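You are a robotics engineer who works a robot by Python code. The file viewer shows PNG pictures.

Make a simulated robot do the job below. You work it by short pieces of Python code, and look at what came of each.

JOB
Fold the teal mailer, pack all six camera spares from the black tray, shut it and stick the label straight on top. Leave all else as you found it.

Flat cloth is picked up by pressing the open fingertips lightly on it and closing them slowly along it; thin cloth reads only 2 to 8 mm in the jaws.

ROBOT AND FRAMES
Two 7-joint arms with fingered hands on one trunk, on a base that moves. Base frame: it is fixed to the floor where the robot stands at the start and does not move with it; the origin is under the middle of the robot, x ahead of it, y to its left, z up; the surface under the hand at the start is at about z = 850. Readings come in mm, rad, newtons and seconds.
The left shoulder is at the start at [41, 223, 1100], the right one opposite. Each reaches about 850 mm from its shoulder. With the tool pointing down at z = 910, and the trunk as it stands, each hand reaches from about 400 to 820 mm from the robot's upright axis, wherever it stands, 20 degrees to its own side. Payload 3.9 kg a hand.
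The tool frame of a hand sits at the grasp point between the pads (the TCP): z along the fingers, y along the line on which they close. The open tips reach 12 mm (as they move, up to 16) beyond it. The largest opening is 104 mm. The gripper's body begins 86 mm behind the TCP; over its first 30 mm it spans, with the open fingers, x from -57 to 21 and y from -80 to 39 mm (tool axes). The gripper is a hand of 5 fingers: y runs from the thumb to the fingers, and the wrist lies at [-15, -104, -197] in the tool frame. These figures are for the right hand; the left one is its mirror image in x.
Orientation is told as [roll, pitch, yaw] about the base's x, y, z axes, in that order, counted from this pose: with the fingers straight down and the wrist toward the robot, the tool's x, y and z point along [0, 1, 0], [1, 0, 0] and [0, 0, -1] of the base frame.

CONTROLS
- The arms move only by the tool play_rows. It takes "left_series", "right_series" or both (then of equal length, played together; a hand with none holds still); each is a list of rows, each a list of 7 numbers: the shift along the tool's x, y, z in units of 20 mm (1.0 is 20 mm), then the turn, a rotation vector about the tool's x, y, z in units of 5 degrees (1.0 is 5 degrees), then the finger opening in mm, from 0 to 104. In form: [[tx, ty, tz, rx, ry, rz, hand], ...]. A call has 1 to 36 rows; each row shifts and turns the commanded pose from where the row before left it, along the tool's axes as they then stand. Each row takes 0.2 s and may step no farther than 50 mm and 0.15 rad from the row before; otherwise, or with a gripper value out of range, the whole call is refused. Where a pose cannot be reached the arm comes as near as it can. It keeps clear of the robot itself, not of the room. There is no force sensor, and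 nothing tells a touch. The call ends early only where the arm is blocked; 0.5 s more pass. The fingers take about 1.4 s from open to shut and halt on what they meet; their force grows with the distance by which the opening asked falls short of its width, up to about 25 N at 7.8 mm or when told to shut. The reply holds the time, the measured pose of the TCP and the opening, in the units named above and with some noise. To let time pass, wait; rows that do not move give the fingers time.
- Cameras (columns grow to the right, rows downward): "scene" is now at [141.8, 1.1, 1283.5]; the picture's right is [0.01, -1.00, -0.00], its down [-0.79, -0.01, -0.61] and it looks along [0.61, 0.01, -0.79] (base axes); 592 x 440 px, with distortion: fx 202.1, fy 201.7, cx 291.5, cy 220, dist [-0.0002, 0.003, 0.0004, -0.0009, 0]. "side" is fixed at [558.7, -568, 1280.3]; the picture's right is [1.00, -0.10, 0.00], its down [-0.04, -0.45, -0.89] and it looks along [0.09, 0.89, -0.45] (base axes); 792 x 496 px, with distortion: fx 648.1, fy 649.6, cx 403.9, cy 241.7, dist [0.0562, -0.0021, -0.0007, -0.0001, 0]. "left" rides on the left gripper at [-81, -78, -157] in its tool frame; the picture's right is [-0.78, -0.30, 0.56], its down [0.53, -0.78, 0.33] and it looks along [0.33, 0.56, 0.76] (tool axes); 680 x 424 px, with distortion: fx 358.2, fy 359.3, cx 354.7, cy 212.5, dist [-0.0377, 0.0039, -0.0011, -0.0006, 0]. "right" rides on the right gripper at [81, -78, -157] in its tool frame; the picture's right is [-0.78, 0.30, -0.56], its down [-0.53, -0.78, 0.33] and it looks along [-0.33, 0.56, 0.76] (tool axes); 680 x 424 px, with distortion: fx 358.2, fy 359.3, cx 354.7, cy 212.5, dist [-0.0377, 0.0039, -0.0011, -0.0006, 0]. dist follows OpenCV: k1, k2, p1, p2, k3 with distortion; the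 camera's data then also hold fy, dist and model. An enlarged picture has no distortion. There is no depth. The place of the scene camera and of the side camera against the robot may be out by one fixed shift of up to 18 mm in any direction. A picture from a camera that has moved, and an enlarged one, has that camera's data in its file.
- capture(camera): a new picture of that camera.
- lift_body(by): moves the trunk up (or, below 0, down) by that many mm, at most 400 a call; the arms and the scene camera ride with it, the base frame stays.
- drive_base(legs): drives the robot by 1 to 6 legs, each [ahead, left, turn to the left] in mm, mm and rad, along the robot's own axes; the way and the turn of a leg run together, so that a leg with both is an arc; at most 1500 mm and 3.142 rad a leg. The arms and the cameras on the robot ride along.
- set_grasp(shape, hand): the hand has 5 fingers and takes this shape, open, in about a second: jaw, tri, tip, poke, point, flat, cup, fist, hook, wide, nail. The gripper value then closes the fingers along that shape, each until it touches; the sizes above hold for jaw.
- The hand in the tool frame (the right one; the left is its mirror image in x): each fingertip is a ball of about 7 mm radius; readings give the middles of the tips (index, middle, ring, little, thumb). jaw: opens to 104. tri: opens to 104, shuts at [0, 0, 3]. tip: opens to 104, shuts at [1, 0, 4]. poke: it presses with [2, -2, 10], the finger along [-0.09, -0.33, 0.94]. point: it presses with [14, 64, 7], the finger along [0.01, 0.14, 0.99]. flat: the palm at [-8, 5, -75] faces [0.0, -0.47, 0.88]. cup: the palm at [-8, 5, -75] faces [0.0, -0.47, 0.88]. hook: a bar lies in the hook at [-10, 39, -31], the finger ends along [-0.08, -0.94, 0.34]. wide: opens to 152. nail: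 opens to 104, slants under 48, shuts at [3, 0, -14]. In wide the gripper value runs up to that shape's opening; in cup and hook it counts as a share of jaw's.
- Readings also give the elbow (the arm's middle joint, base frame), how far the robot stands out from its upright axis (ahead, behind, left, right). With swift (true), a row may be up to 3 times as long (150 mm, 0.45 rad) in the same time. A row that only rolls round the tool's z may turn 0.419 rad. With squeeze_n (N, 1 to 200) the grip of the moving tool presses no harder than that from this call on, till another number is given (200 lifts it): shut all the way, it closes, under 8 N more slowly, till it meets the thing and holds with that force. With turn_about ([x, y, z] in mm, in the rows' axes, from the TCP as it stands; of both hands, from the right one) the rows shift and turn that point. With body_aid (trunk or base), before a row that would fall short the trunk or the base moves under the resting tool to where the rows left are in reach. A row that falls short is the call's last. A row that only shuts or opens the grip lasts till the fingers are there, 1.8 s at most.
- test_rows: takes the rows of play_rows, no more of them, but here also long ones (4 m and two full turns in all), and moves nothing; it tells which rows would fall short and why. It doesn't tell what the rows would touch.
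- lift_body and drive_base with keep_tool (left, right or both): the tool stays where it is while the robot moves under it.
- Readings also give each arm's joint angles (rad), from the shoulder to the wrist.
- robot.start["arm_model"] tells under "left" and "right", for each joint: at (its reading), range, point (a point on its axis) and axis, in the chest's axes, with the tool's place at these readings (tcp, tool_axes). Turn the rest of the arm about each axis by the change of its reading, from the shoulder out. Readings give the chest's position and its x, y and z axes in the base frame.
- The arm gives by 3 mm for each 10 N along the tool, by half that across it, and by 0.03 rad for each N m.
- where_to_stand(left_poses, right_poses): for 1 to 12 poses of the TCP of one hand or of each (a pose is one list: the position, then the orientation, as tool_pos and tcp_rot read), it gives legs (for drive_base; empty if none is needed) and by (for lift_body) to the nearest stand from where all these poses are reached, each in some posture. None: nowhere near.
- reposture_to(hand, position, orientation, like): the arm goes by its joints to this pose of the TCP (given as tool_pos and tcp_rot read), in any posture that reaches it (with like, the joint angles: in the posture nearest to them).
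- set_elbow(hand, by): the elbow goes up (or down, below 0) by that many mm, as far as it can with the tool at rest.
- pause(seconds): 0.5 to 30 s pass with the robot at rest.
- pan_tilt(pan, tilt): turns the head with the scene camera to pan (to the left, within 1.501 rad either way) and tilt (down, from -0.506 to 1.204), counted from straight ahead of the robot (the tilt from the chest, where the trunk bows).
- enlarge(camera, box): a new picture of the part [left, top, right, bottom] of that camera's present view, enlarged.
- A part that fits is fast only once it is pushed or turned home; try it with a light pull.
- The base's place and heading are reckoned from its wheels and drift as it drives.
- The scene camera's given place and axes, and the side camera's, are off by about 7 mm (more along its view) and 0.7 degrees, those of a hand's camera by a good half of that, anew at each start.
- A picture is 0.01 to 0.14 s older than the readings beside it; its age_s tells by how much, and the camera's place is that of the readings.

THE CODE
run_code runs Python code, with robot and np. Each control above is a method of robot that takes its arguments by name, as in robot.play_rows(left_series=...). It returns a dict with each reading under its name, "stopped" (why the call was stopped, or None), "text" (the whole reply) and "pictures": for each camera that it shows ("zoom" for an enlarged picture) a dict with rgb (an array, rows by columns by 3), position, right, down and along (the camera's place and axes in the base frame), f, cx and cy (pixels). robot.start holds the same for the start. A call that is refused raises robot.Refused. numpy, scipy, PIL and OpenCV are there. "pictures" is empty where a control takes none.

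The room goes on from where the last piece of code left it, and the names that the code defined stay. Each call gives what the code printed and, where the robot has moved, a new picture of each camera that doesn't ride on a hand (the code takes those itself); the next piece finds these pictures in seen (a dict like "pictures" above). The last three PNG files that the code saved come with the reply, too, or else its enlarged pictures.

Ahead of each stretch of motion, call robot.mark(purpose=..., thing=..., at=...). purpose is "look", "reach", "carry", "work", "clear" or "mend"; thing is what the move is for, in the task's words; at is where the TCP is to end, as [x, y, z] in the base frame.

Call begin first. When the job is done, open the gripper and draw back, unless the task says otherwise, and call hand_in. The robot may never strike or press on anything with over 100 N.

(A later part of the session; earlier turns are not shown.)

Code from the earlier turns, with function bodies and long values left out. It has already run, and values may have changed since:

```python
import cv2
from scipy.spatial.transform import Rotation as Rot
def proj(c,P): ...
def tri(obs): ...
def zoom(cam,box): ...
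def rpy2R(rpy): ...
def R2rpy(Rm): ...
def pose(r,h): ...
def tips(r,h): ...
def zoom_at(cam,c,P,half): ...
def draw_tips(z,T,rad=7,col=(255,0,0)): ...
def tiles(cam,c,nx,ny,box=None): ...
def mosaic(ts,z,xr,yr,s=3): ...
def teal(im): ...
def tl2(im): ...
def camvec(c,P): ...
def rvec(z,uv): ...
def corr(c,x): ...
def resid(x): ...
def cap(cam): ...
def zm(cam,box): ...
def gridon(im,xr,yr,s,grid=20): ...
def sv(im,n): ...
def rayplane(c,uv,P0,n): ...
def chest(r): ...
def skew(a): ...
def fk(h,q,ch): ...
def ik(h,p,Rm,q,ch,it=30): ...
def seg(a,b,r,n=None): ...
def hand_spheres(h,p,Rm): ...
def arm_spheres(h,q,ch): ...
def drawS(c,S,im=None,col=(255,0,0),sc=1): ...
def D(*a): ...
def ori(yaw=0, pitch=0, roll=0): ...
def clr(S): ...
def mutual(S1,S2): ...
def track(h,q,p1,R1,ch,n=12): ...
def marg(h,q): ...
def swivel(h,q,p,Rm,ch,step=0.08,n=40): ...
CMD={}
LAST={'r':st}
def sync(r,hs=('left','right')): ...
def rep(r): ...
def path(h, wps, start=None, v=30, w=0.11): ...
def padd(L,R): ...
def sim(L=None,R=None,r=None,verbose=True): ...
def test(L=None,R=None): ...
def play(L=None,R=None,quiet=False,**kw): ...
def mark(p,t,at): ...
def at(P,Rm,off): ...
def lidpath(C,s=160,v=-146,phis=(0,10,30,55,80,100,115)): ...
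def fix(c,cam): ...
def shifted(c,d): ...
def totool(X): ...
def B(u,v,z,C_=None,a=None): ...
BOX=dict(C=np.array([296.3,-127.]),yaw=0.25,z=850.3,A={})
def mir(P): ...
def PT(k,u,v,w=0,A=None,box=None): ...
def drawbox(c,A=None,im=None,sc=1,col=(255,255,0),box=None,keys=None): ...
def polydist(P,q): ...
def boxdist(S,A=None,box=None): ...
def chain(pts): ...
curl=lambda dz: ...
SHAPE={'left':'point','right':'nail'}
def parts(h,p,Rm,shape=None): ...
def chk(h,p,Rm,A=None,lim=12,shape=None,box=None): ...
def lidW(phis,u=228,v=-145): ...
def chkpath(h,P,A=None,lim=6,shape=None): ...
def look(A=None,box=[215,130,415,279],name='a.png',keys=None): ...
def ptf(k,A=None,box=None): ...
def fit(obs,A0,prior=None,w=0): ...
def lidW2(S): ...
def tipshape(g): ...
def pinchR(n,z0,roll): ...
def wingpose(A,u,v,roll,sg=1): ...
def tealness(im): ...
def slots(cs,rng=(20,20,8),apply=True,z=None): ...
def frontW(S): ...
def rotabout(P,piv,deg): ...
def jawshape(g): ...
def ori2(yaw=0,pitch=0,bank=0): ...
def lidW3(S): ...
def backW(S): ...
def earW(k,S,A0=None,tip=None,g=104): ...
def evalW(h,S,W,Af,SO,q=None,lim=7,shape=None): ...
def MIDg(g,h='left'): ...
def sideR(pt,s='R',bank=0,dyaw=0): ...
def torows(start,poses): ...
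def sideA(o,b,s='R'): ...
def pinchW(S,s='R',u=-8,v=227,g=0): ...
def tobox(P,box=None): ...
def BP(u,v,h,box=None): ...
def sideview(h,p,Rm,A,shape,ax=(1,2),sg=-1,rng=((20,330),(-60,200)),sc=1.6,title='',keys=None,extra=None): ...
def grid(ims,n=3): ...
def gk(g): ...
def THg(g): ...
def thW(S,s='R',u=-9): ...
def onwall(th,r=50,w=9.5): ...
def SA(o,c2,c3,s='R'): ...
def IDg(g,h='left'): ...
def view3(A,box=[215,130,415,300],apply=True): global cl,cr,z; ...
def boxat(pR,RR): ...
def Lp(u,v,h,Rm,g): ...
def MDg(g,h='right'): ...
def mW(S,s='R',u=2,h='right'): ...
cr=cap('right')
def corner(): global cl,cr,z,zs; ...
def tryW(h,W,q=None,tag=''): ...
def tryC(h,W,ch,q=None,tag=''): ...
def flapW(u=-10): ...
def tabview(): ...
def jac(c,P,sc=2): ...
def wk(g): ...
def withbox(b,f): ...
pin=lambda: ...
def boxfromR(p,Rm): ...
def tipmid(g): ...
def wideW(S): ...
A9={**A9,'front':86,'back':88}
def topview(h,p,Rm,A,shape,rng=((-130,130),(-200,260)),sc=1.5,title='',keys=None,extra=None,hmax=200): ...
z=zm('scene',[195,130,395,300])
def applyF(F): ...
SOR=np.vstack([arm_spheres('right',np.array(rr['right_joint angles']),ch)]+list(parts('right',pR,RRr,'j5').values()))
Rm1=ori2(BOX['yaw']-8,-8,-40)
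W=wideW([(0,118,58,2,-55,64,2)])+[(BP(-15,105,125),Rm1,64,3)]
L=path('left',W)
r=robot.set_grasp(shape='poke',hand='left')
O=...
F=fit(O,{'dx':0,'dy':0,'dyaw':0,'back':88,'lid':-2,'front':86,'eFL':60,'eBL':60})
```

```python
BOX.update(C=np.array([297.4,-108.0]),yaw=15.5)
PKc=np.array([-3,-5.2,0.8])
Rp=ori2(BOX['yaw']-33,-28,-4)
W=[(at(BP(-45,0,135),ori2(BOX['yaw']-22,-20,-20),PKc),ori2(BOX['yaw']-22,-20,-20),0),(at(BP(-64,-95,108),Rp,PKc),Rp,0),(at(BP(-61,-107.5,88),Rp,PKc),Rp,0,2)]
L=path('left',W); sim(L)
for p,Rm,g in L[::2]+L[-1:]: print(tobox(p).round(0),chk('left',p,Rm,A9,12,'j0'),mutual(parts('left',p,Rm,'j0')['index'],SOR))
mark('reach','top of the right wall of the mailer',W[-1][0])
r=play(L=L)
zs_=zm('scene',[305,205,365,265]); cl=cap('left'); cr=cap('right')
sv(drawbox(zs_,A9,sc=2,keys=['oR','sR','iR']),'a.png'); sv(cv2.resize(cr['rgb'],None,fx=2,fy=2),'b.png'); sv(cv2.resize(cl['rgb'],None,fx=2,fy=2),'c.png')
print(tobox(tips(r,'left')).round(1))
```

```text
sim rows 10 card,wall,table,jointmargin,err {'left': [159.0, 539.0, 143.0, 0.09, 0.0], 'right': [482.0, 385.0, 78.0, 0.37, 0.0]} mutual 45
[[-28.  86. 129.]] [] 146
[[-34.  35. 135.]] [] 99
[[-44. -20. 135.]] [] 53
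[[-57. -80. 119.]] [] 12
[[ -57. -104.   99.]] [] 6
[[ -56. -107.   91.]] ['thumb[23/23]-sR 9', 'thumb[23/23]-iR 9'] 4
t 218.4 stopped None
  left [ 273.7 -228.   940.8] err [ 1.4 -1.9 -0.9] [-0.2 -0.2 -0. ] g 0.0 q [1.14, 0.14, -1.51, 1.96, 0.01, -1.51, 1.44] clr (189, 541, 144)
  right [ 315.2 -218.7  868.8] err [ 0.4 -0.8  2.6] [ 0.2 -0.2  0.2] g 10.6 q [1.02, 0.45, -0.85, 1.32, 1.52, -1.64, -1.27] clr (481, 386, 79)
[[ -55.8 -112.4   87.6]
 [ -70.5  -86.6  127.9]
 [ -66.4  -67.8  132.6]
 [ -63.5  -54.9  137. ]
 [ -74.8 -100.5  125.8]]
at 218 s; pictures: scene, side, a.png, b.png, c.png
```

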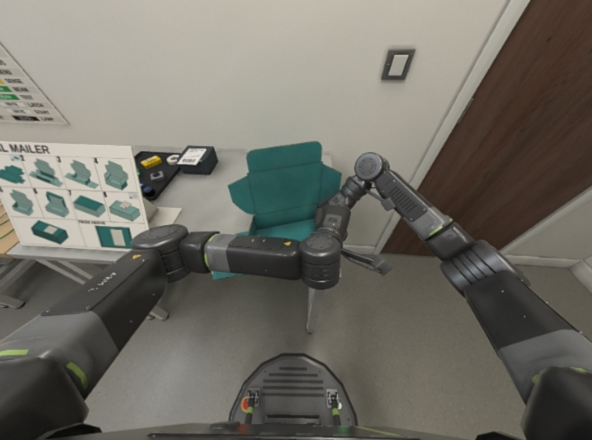

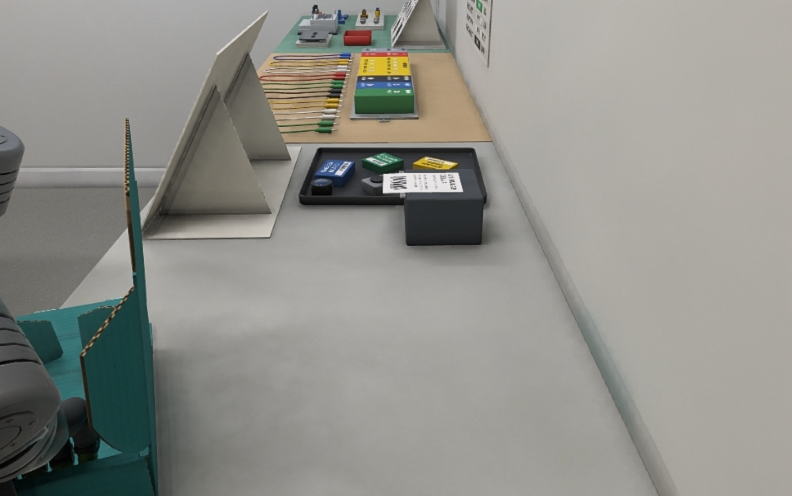

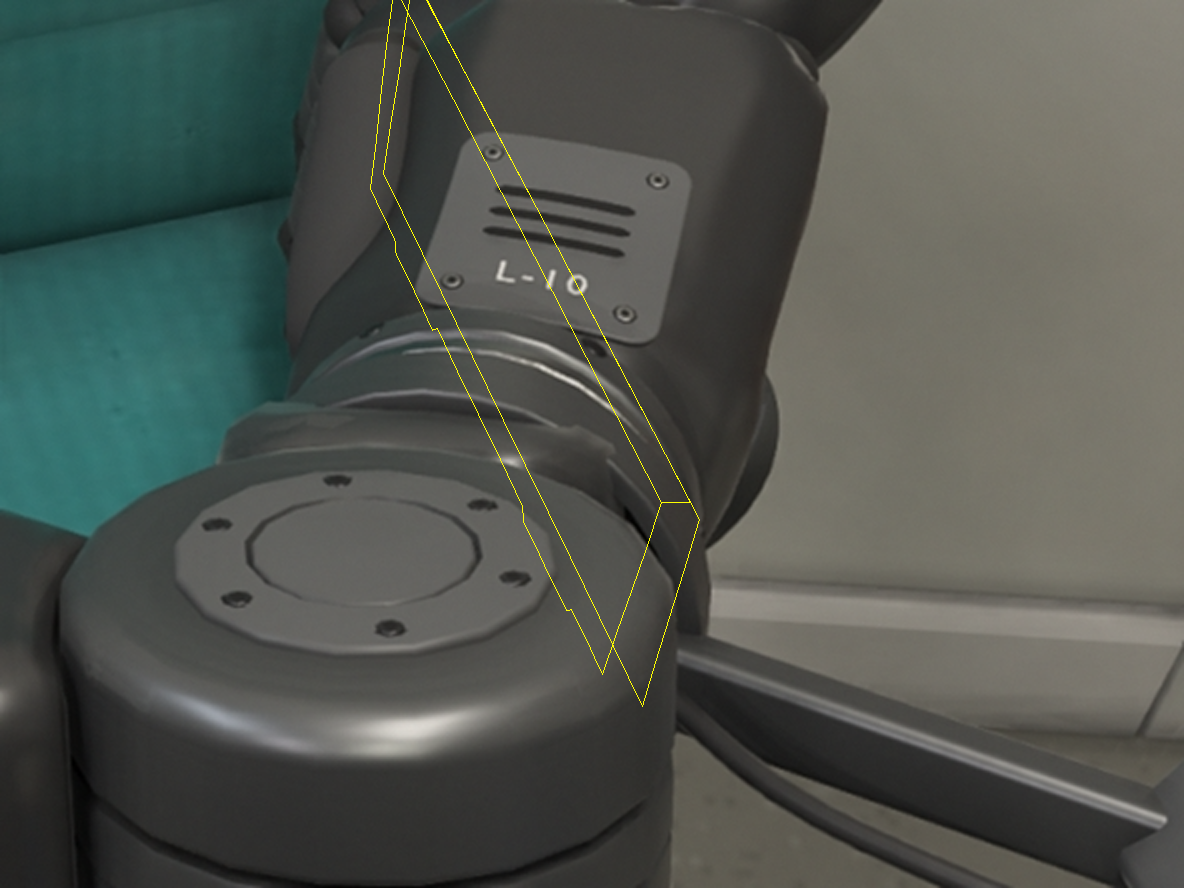

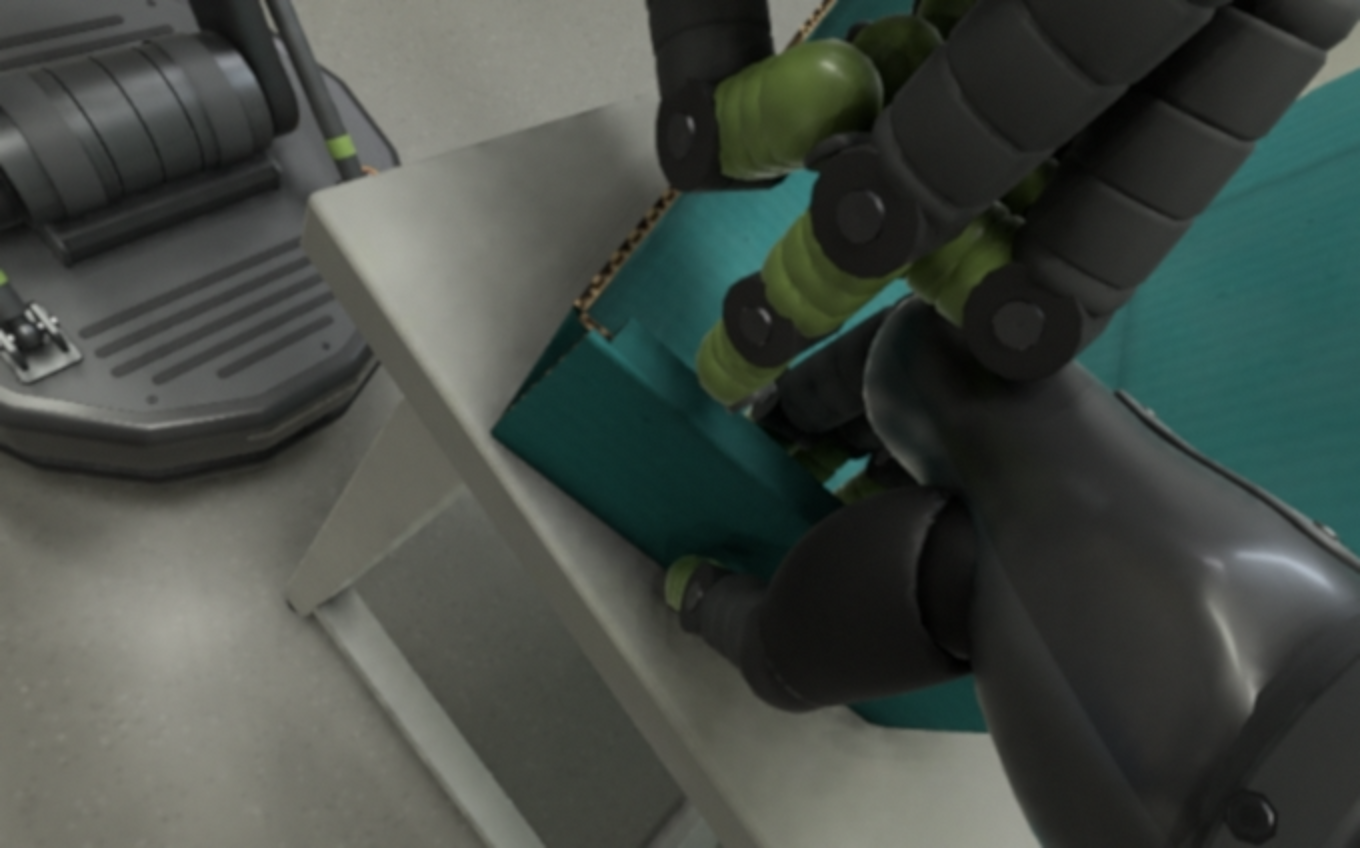

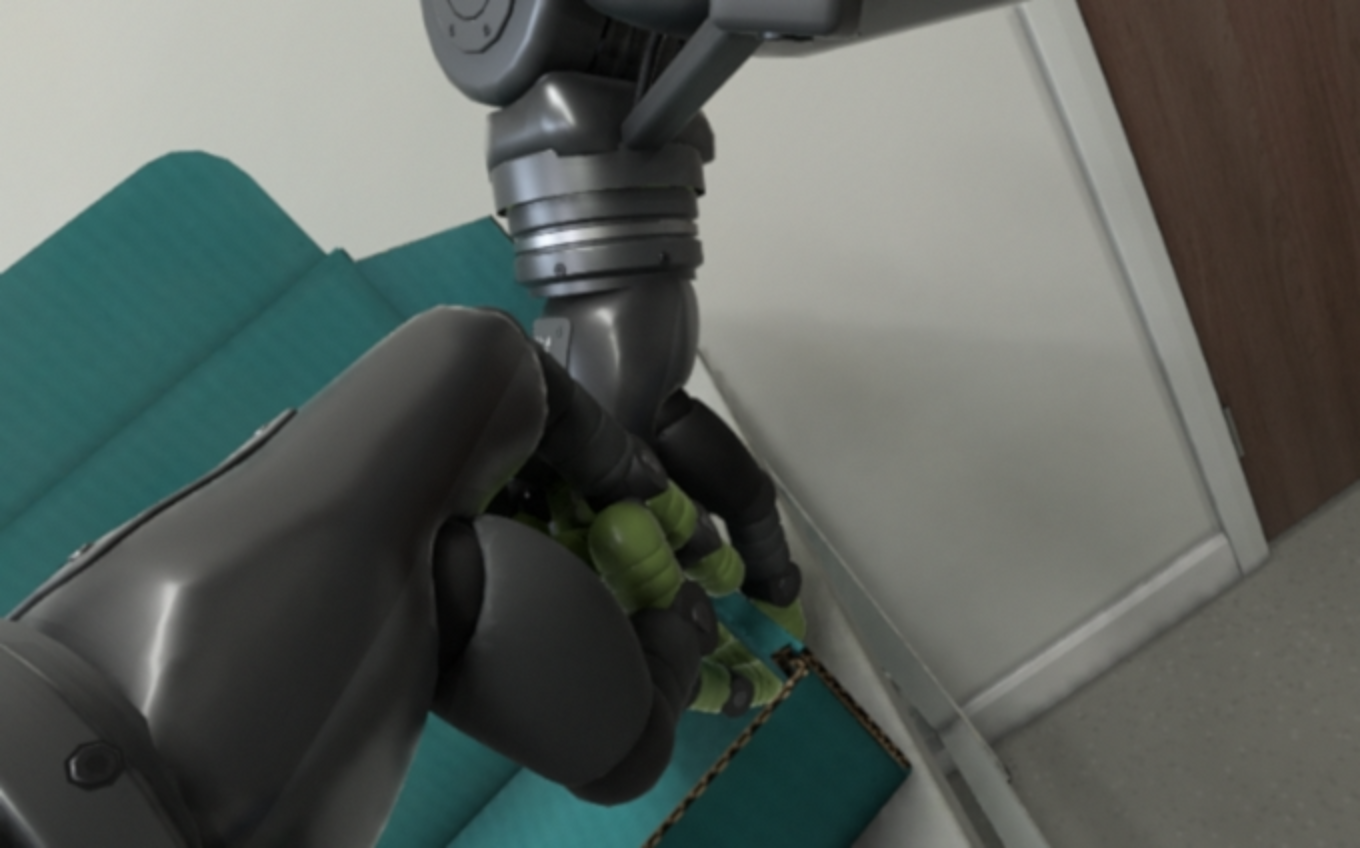

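```python
print(r['left_fingertips'])
zl=zm('left',[330,250,470,400]); zr=zm('right',[260,120,440,260])
def dots(c,Ps,im=None,sc=1,col=(255,0,0),rad=None):
    im=np.ascontiguousarray(cv2.resize(c['rgb'],None,fx=sc,fy=sc,interpolation=cv2.INTER_CUBIC)) if im is None else im
    for P in np.atleast_2d(Ps):
        u=(proj(c,P)[0]+0.5)*sc-0.5; d=(P-c['position'])@c['along']
        cv2.circle(im,(int(round(u[0])),int(round(u[1]))),int(rad*c['f']*sc/d) if rad else 2,col,1)
    return im
T=tips(r,'left')[0]
for c,n in((zl,'a.png'),(zr,'b.png')):
    im=drawbox(c,A9,sc=2,keys=['oR','sR','iR']); dots(c,T,im,2,rad=7); dots(c,tips(r,'right')[[0,4]],im,2,(0,0,255),rad=7); sv(im,n)
print(tobox(zl['position']))
```

```text
[[-2.9, -0.4, 2.7], [7.8, -4.2, -46.0], [25.4, -7.4, -54.5], [37.4, -8.9, -61.3], [-6.0, -2.2, -41.4]]
[[-216.202  -97.563  198.459]]
at 218 s; pictures: a.png, b.png
```

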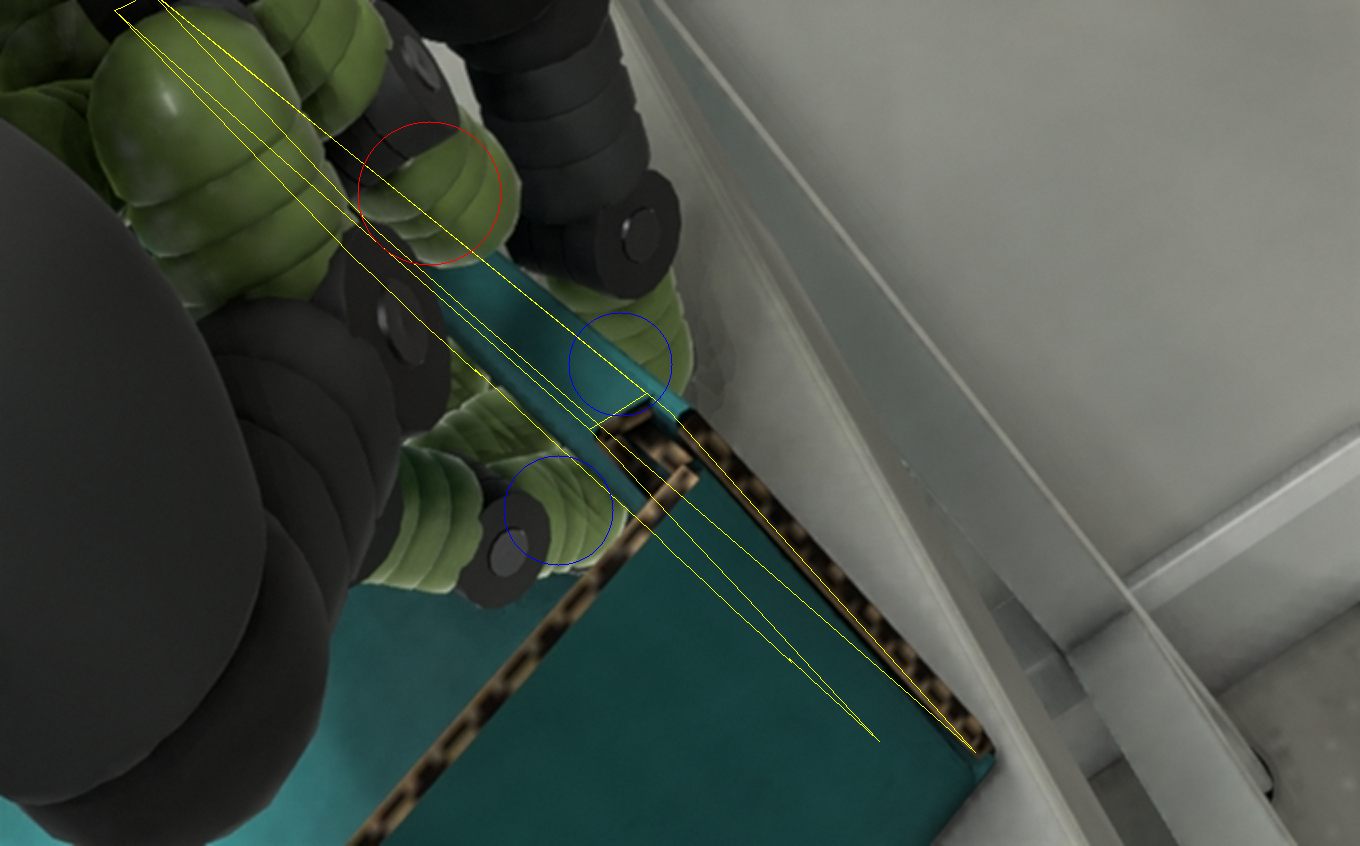

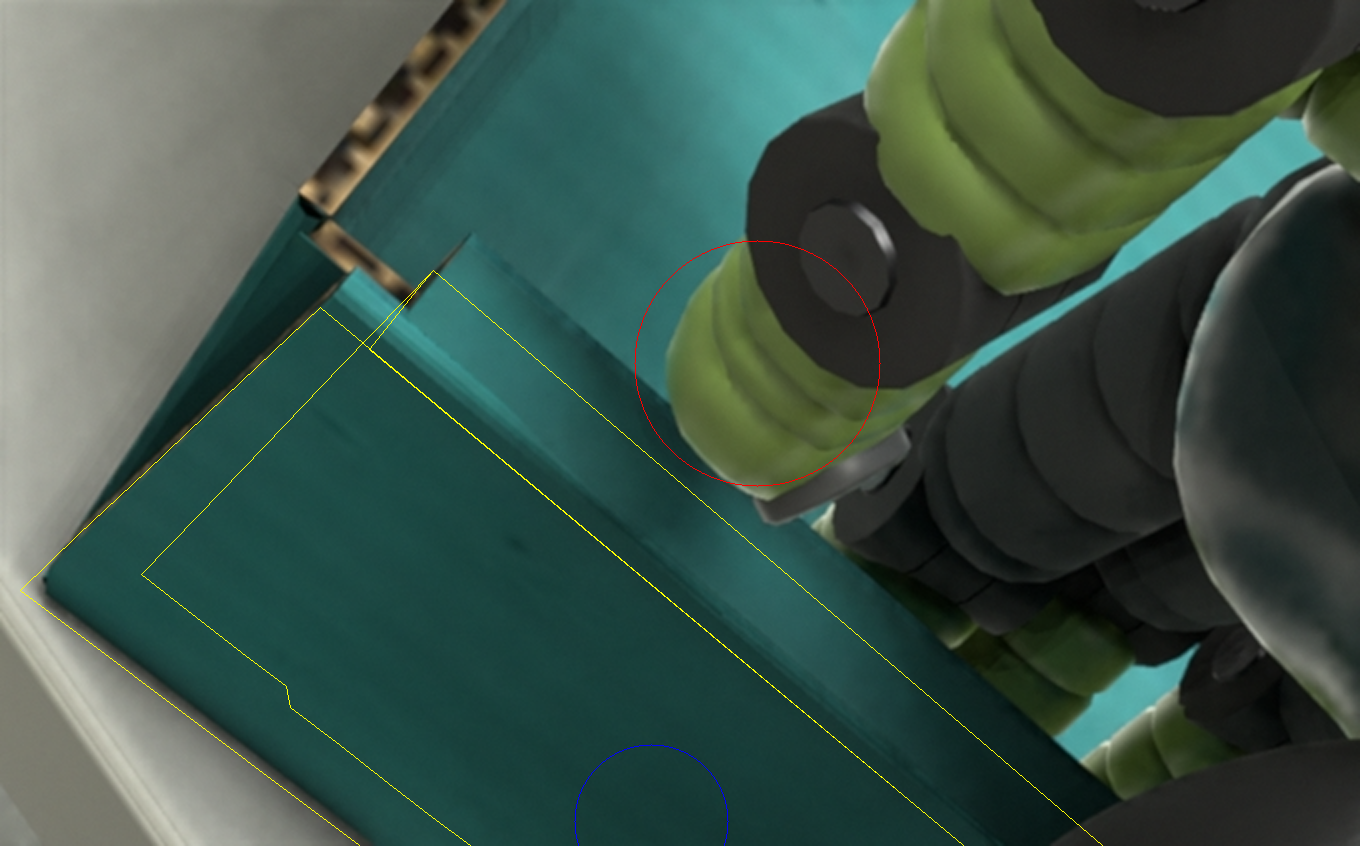

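```python
Rb_=ptf('base')[0]
p0=CMD['left'][0].copy()
def dB(du,dv,dh): return ptf('base')[0]@np.array([du,dv,dh],float)
W=[(p0+dB(-3,5.2,-8),None,0,2),(p0+dB(-3,5.2,-14),None,0,2),(p0+dB(-3,5.2,-23),None,0,4)]
L=path('left',W)
mark('work','top of the right wall of the mailer',W[-1][0])
r=play(L=L)
def presslook():
    r=LAST['r']; print('Ltip',tobox(tips(r,'left'))[0].round(1),r['left_fingertips'][0]); print('Rtips',tobox(tips(r,'right')).round(1).tolist())
    global zl,zr
    zl=zm('left',[330,230,470,380]); zr=zm('right',[260,120,440,260])
    for c,n in((zl,'a.png'),(zr,'b.png')):
        im=drawbox(c,A9,sc=2,keys=['oR','sR','iR']); dots(c,tips(r,'left')[0],im,2,rad=7); sv(im,n)
presslook()
```

```text
t 220.5 stopped None
  left [ 267.5 -222.2  927.4] err [-0.6 -0.3  8.7] [-0.7 -0.9 -0.1] g 0.0 q [1.11, 0.16, -1.55, 1.96, -0.04, -1.49, 1.48] clr (186, 547, 127)
  right [ 314.9 -218.8  868.8] err [ 0.1 -0.9  2.6] [ 0.  -0.2  0.1] g 9.4 q [1.02, 0.45, -0.85, 1.31, 1.52, -1.64, -1.28] clr (483, 386, 79)
Ltip [ -59.  -104.8   74.8] [-2.0, 0.6, 2.6]
Rtips [[-19.7, -100.9, 13.4], [-2.6, -100.8, 15.4], [13.4, -100.4, 18.2], [27.2, -93.6, 29.4], [-11.7, -119.9, 16.0]]
at 221 s; pictures: scene, side, a.png, b.png
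```

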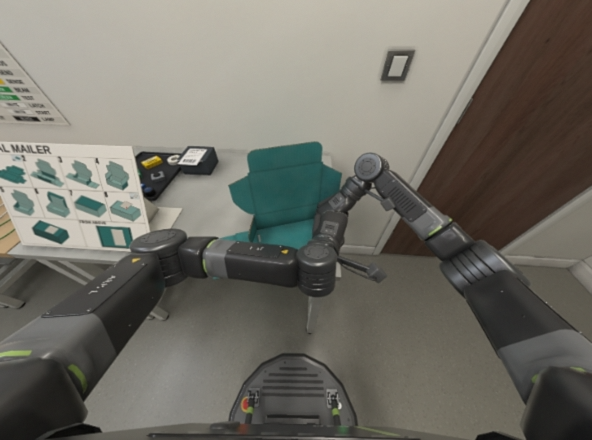

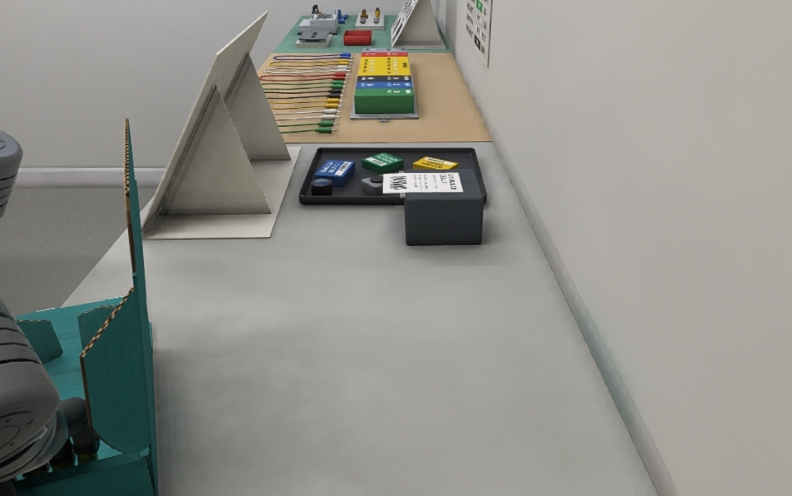

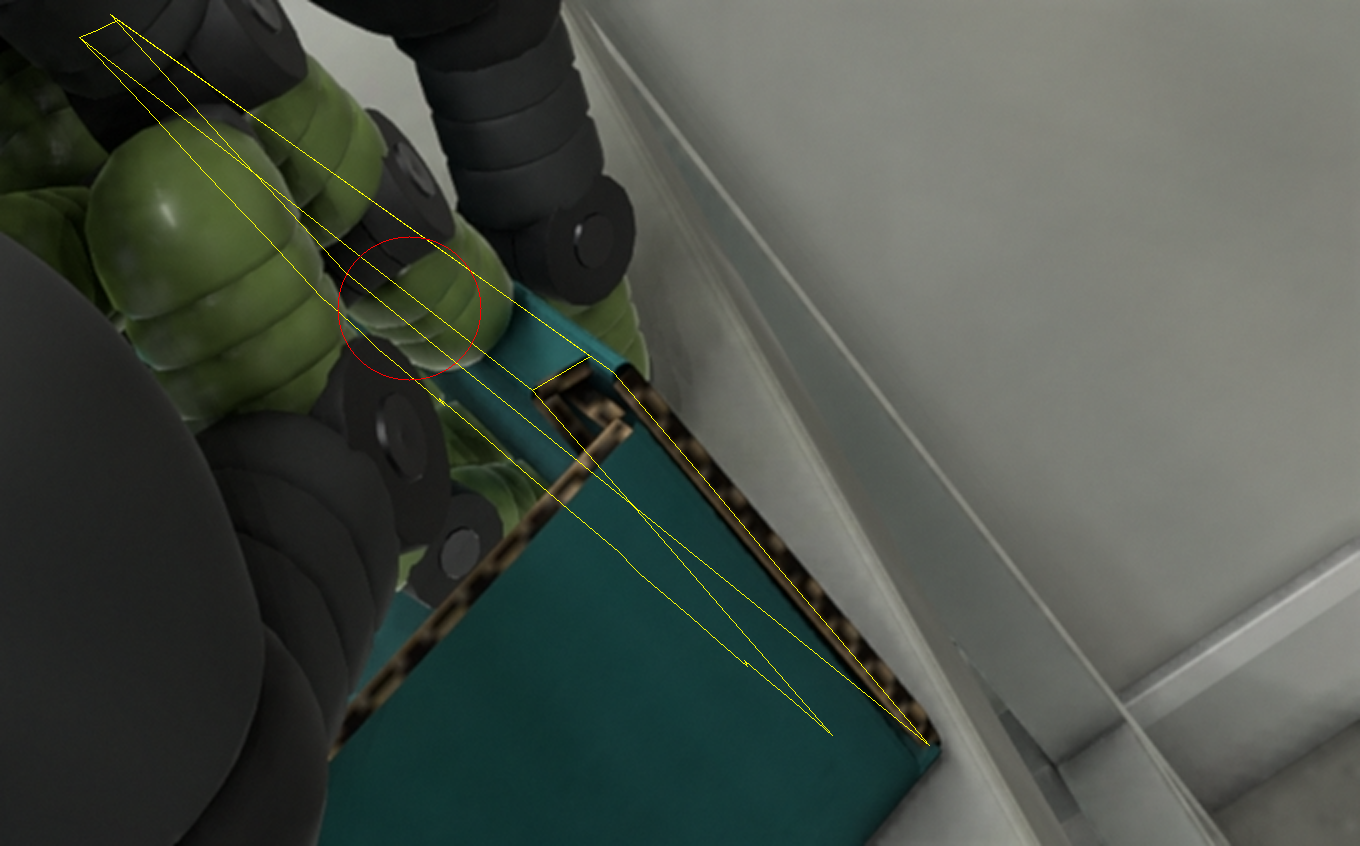

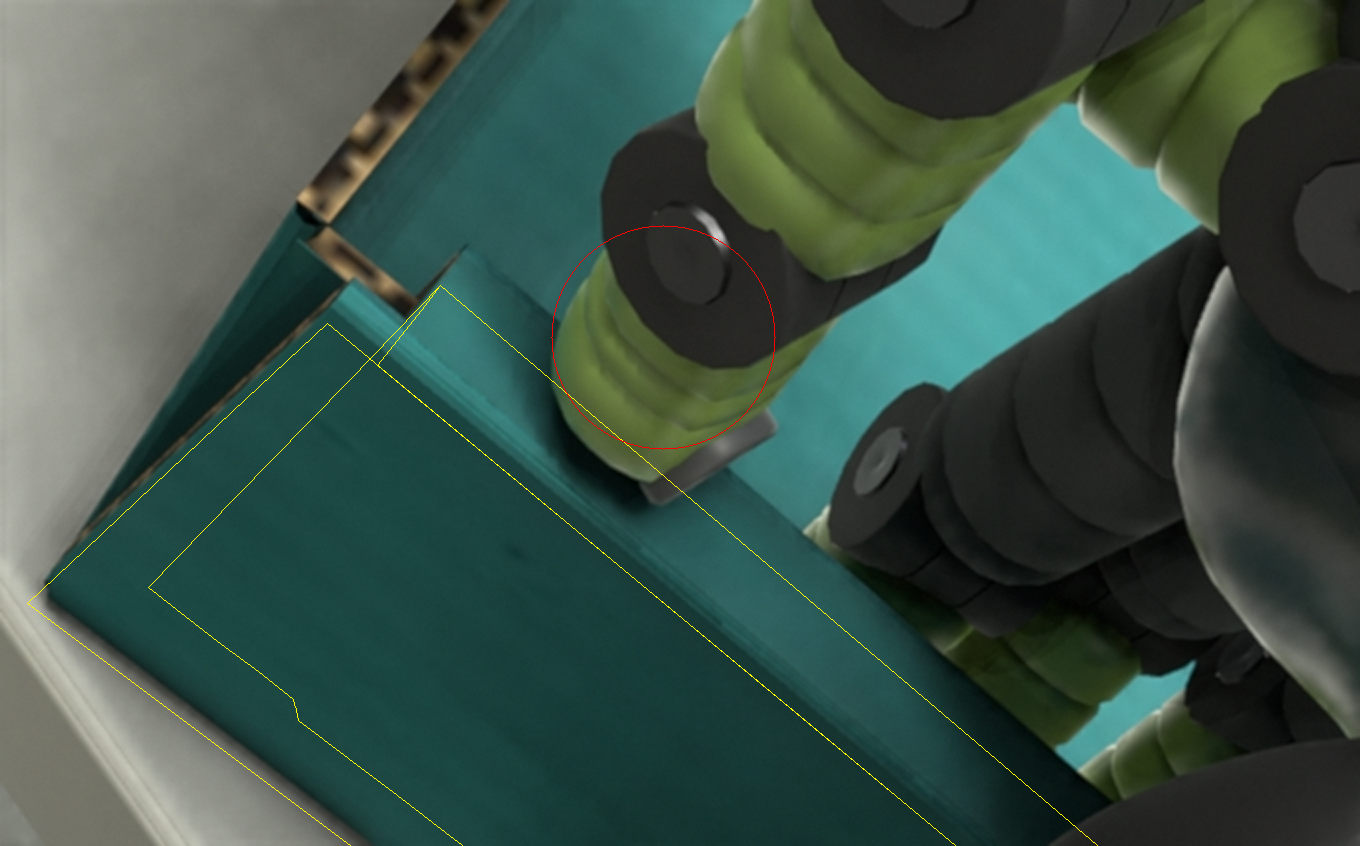

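```python
p0=CMD['left'][0].copy()
W=[(p0+dB(0,-0.3,-8.5),None,0,4),(p0+dB(0,-0.3,-8.5),None,0,2)]
L=path('left',W)
mark('work','top of the right wall of the mailer',W[-1][0])
r=play(L=L); print(r['text'][:200])
presslook()
```

```text
t 221.9 stopped None
  left [ 265.8 -223.8  924.9] err [-2.3 -1.6 14.7] [-0.9 -1.3  0. ] g 0.0 q [1.1, 0.16, -1.55, 1.96, -0.07, -1.48, 1.48] clr (186, 550, 125)
  right [ 314.9 -218.6  869.8] err [ 0.1 -0.7  3.6] [ 0.1 -0.4 -0. ] g 10.2 q [1.02, 0.45, -0.85, 1.31, 1.51, -1.64, -1.28] clr (482, 387, 79)
clock: 221.9
left_tool_pos: [265.8, -223.8, 924.9]
left_tcp_rot: [-0.09, -0.514, -0.263]
left_grip_width: 0.0
left_shape: poke
left_fingertips: [[-2.0, 3.2, 2.9], [9.2, -2.6, -47.3], [25.4, -7.4, -54.
Ltip [ -59.  -107.2   73.3] [-2.0, 3.2, 2.9]
Rtips [[-19.6, -100.7, 14.4], [-4.4, -100.7, 16.6], [13.7, -100.0, 18.9], [27.3, -93.5, 30.6], [-11.6, -119.7, 17.0]]
at 222 s; pictures: scene, side, a.png, b.png
```

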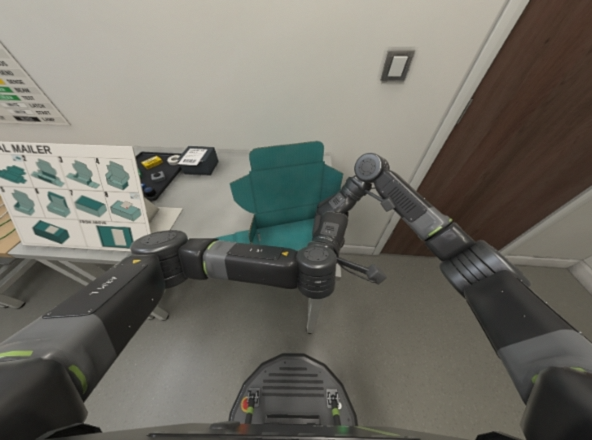

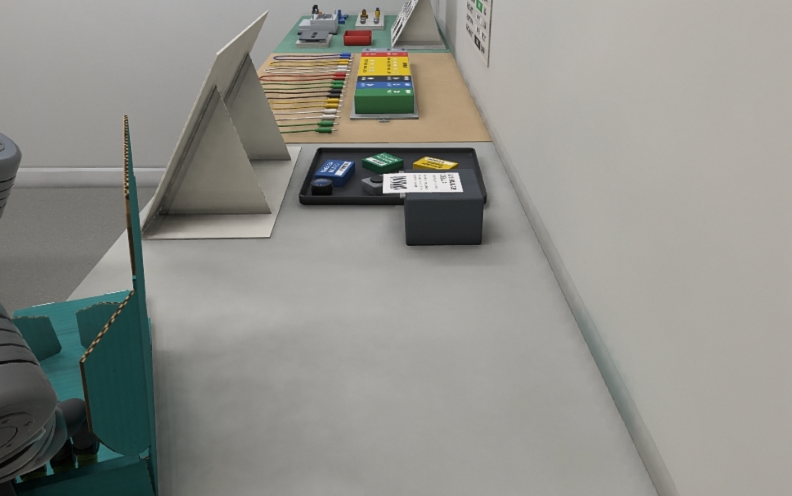

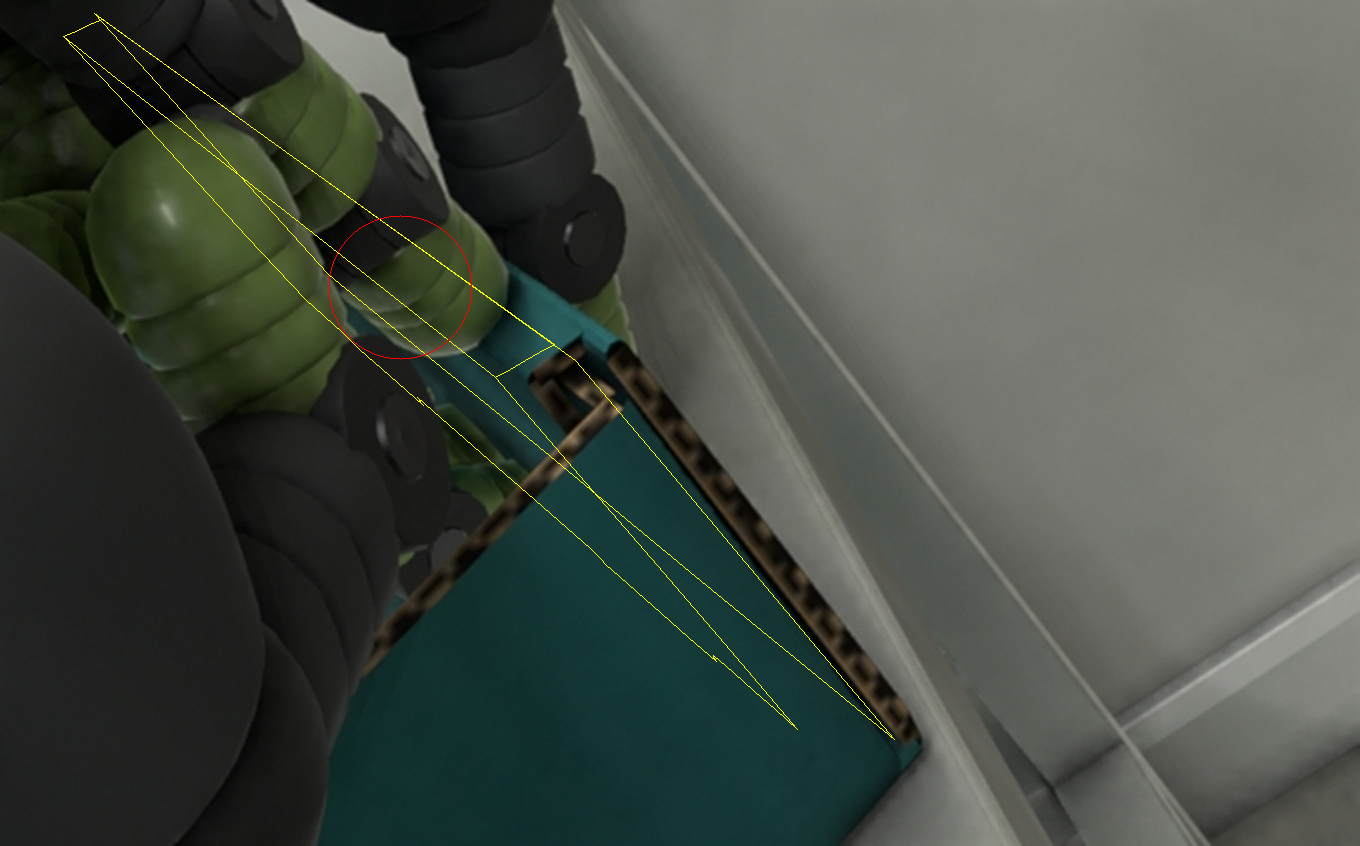

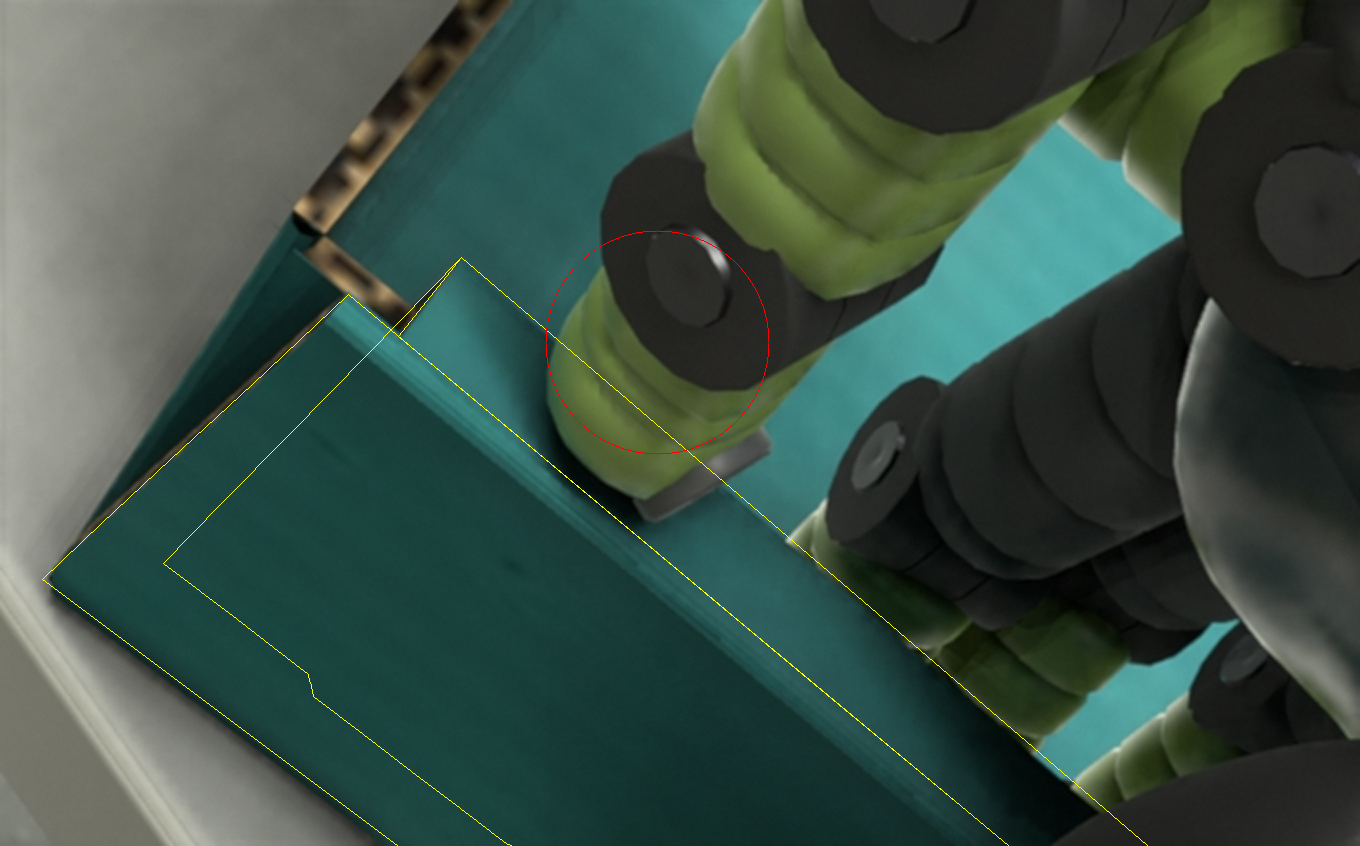

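```python
pR0,RR0,_=CMD['right']
TH=pR0+RR0@np.array([0,-8.4,2.])
def rotw(axis,deg): return Rot.from_rotvec(np.array(axis)/np.linalg.norm(axis)*np.radians(deg)).as_matrix()
Q=rotw(RR0[:,0],5)
f0=pR0+RR0@np.array([0,10,2.]); print('finger dz for +5 about tool x',(TH+Q@(f0-TH)-f0).round(2))
sgn=1 if (TH+Q@(f0-TH)-f0)[2]<0 else -1
Q=rotw(RR0[:,0],5*sgn)
Rn=Q@RR0; pn=TH+Q@(pR0-TH)+[0,0,-1]
Rr=path('right',[(pn,Rn,0,4),(pn,Rn,0,5)])
p0=CMD['left'][0].copy()
L=path('left',[(p0+dB(0,0.8,-2),None,0,4),(p0+dB(0,0.8,-2),None,0,5)])
sim(L,Rr)
pL_,RL_=pose(LAST['r'],'left')
print('hand gap now/after',mutual(hand_spheres('left',pL_,RL_),np.vstack(list(parts('right',pR0,RR0,'j5').values()))),mutual(hand_spheres('left',pL_,RL_),np.vstack(list(parts('right',pn,Rn,'j5').values()))))
mark('work','right wall of the mailer',pn)
r=play(L=L,R=Rr)
presslook()
```

```text
finger dz for +5 about tool x [ 0.06 -0.14 -1.6 ]
sim rows 9 card,wall,table,jointmargin,err {'left': [185.0, 544.0, 109.0, 0.55, 0.0], 'right': [476.0, 386.0, 71.0, 0.37, 0.1]} mutual 27
hand gap now/after 41 39
t 224.2 stopped None
  left [ 266.9 -222.7  926. ] err [-1.  -1.3 17.8] [-1.  -1.8  0.1] g 0.0 q [1.1, 0.16, -1.55, 1.96, -0.08, -1.48, 1.48] clr (186, 548, 125)
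  right [ 315.  -217.6  869.6] err [0.3 0.2 5.1] [ 0.1 -0.3 -0. ] g 10.7 q [1.03, 0.44, -0.89, 1.34, 1.45, -1.64, -1.23] clr (475, 393, 77)
Ltip [ -59.  -106.1   73.8] [-2.4, 1.7, 2.8]
Rtips [[-19.6, -101.0, 13.4], [-4.0, -99.6, 16.5], [14.1, -99.1, 17.9], [27.6, -91.6, 29.1], [-11.2, -118.9, 17.6]]
at 224 s; pictures: scene, side, a.png, b.png
```

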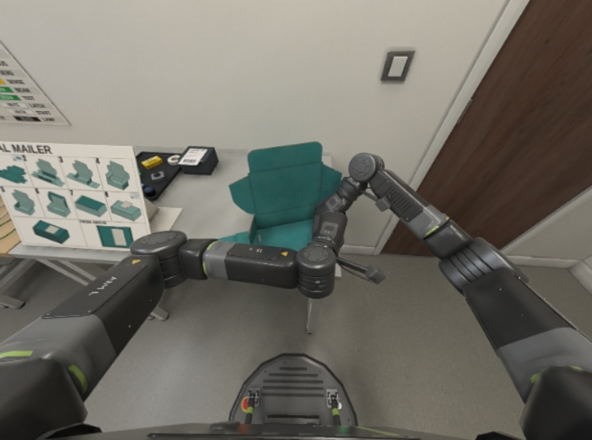

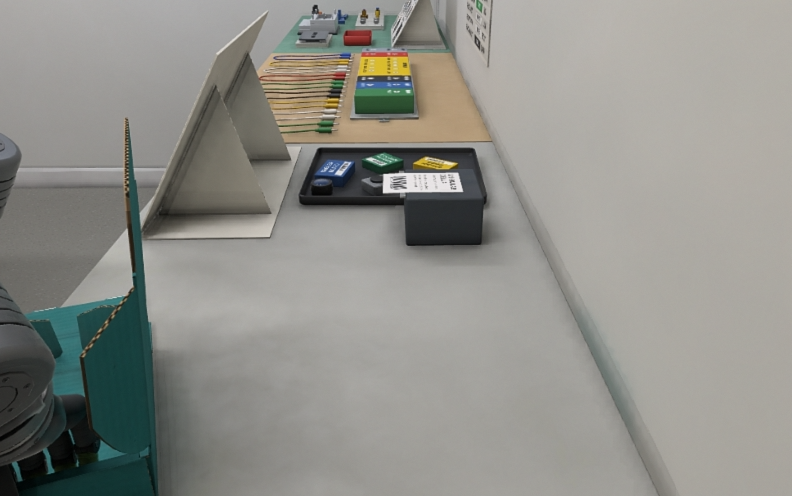

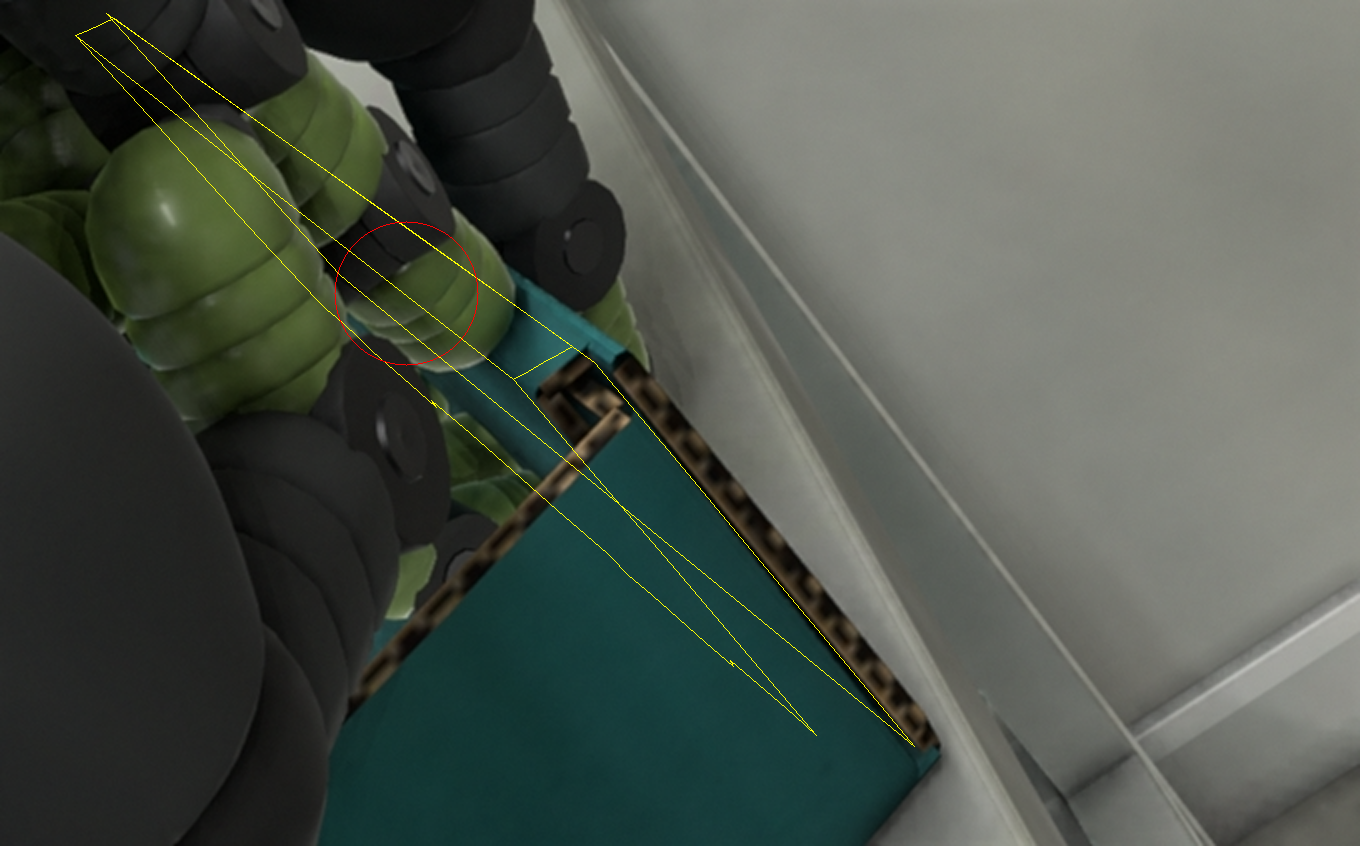

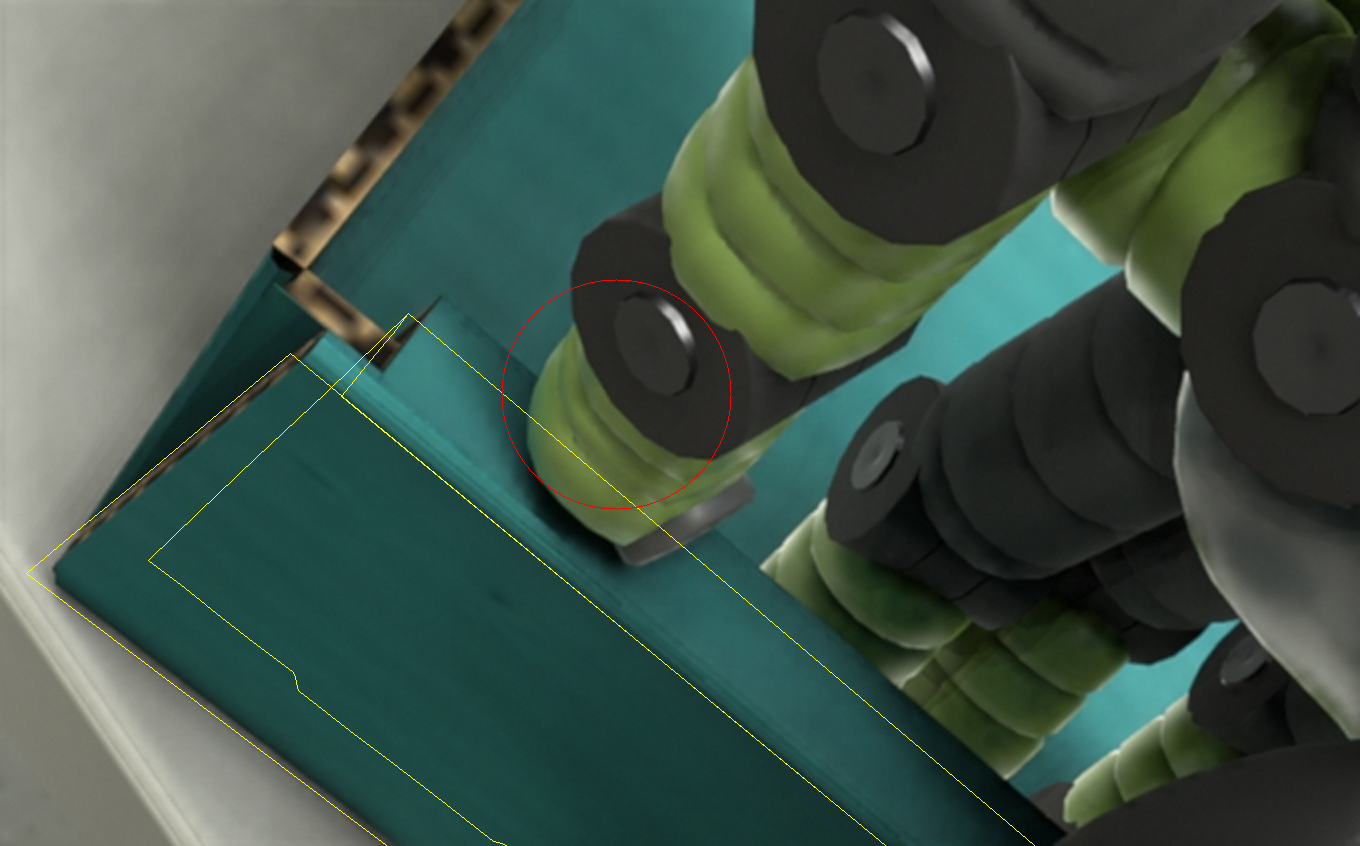

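```python
p0=CMD['left'][0].copy()
L=path('left',[(p0,None,0,3),(p0+dB(0,0,24),None,0,4)])
mark('work','right wall of the mailer',L[-1][0])
r=play(L=L)
presslook()
```

```text
t 226.3 stopped None
  left [ 267.5 -221.9  930. ] err [-0.4 -0.5 -2.2] [-0.1 -0.2  0.1] g 0.0 q [1.11, 0.16, -1.53, 1.97, -0.02, -1.5, 1.45] clr (185, 545, 132)
  right [ 315.4 -217.6  869.5] err [0.7 0.2 5. ] [ 0.3  0.1 -0.1] g 10.8 q [1.03, 0.44, -0.89, 1.35, 1.45, -1.65, -1.23] clr (477, 391, 76)
Ltip [ -63.8 -103.3   76.4] [-3.6, -4.1, 1.3]
Rtips [[-19.1, -99.2, 15.3], [-3.6, -99.7, 16.4], [14.5, -99.3, 17.7], [28.0, -91.9, 29.0], [-10.9, -119.0, 17.4]]
at 226 s; pictures: scene, side, a.png, b.png
```

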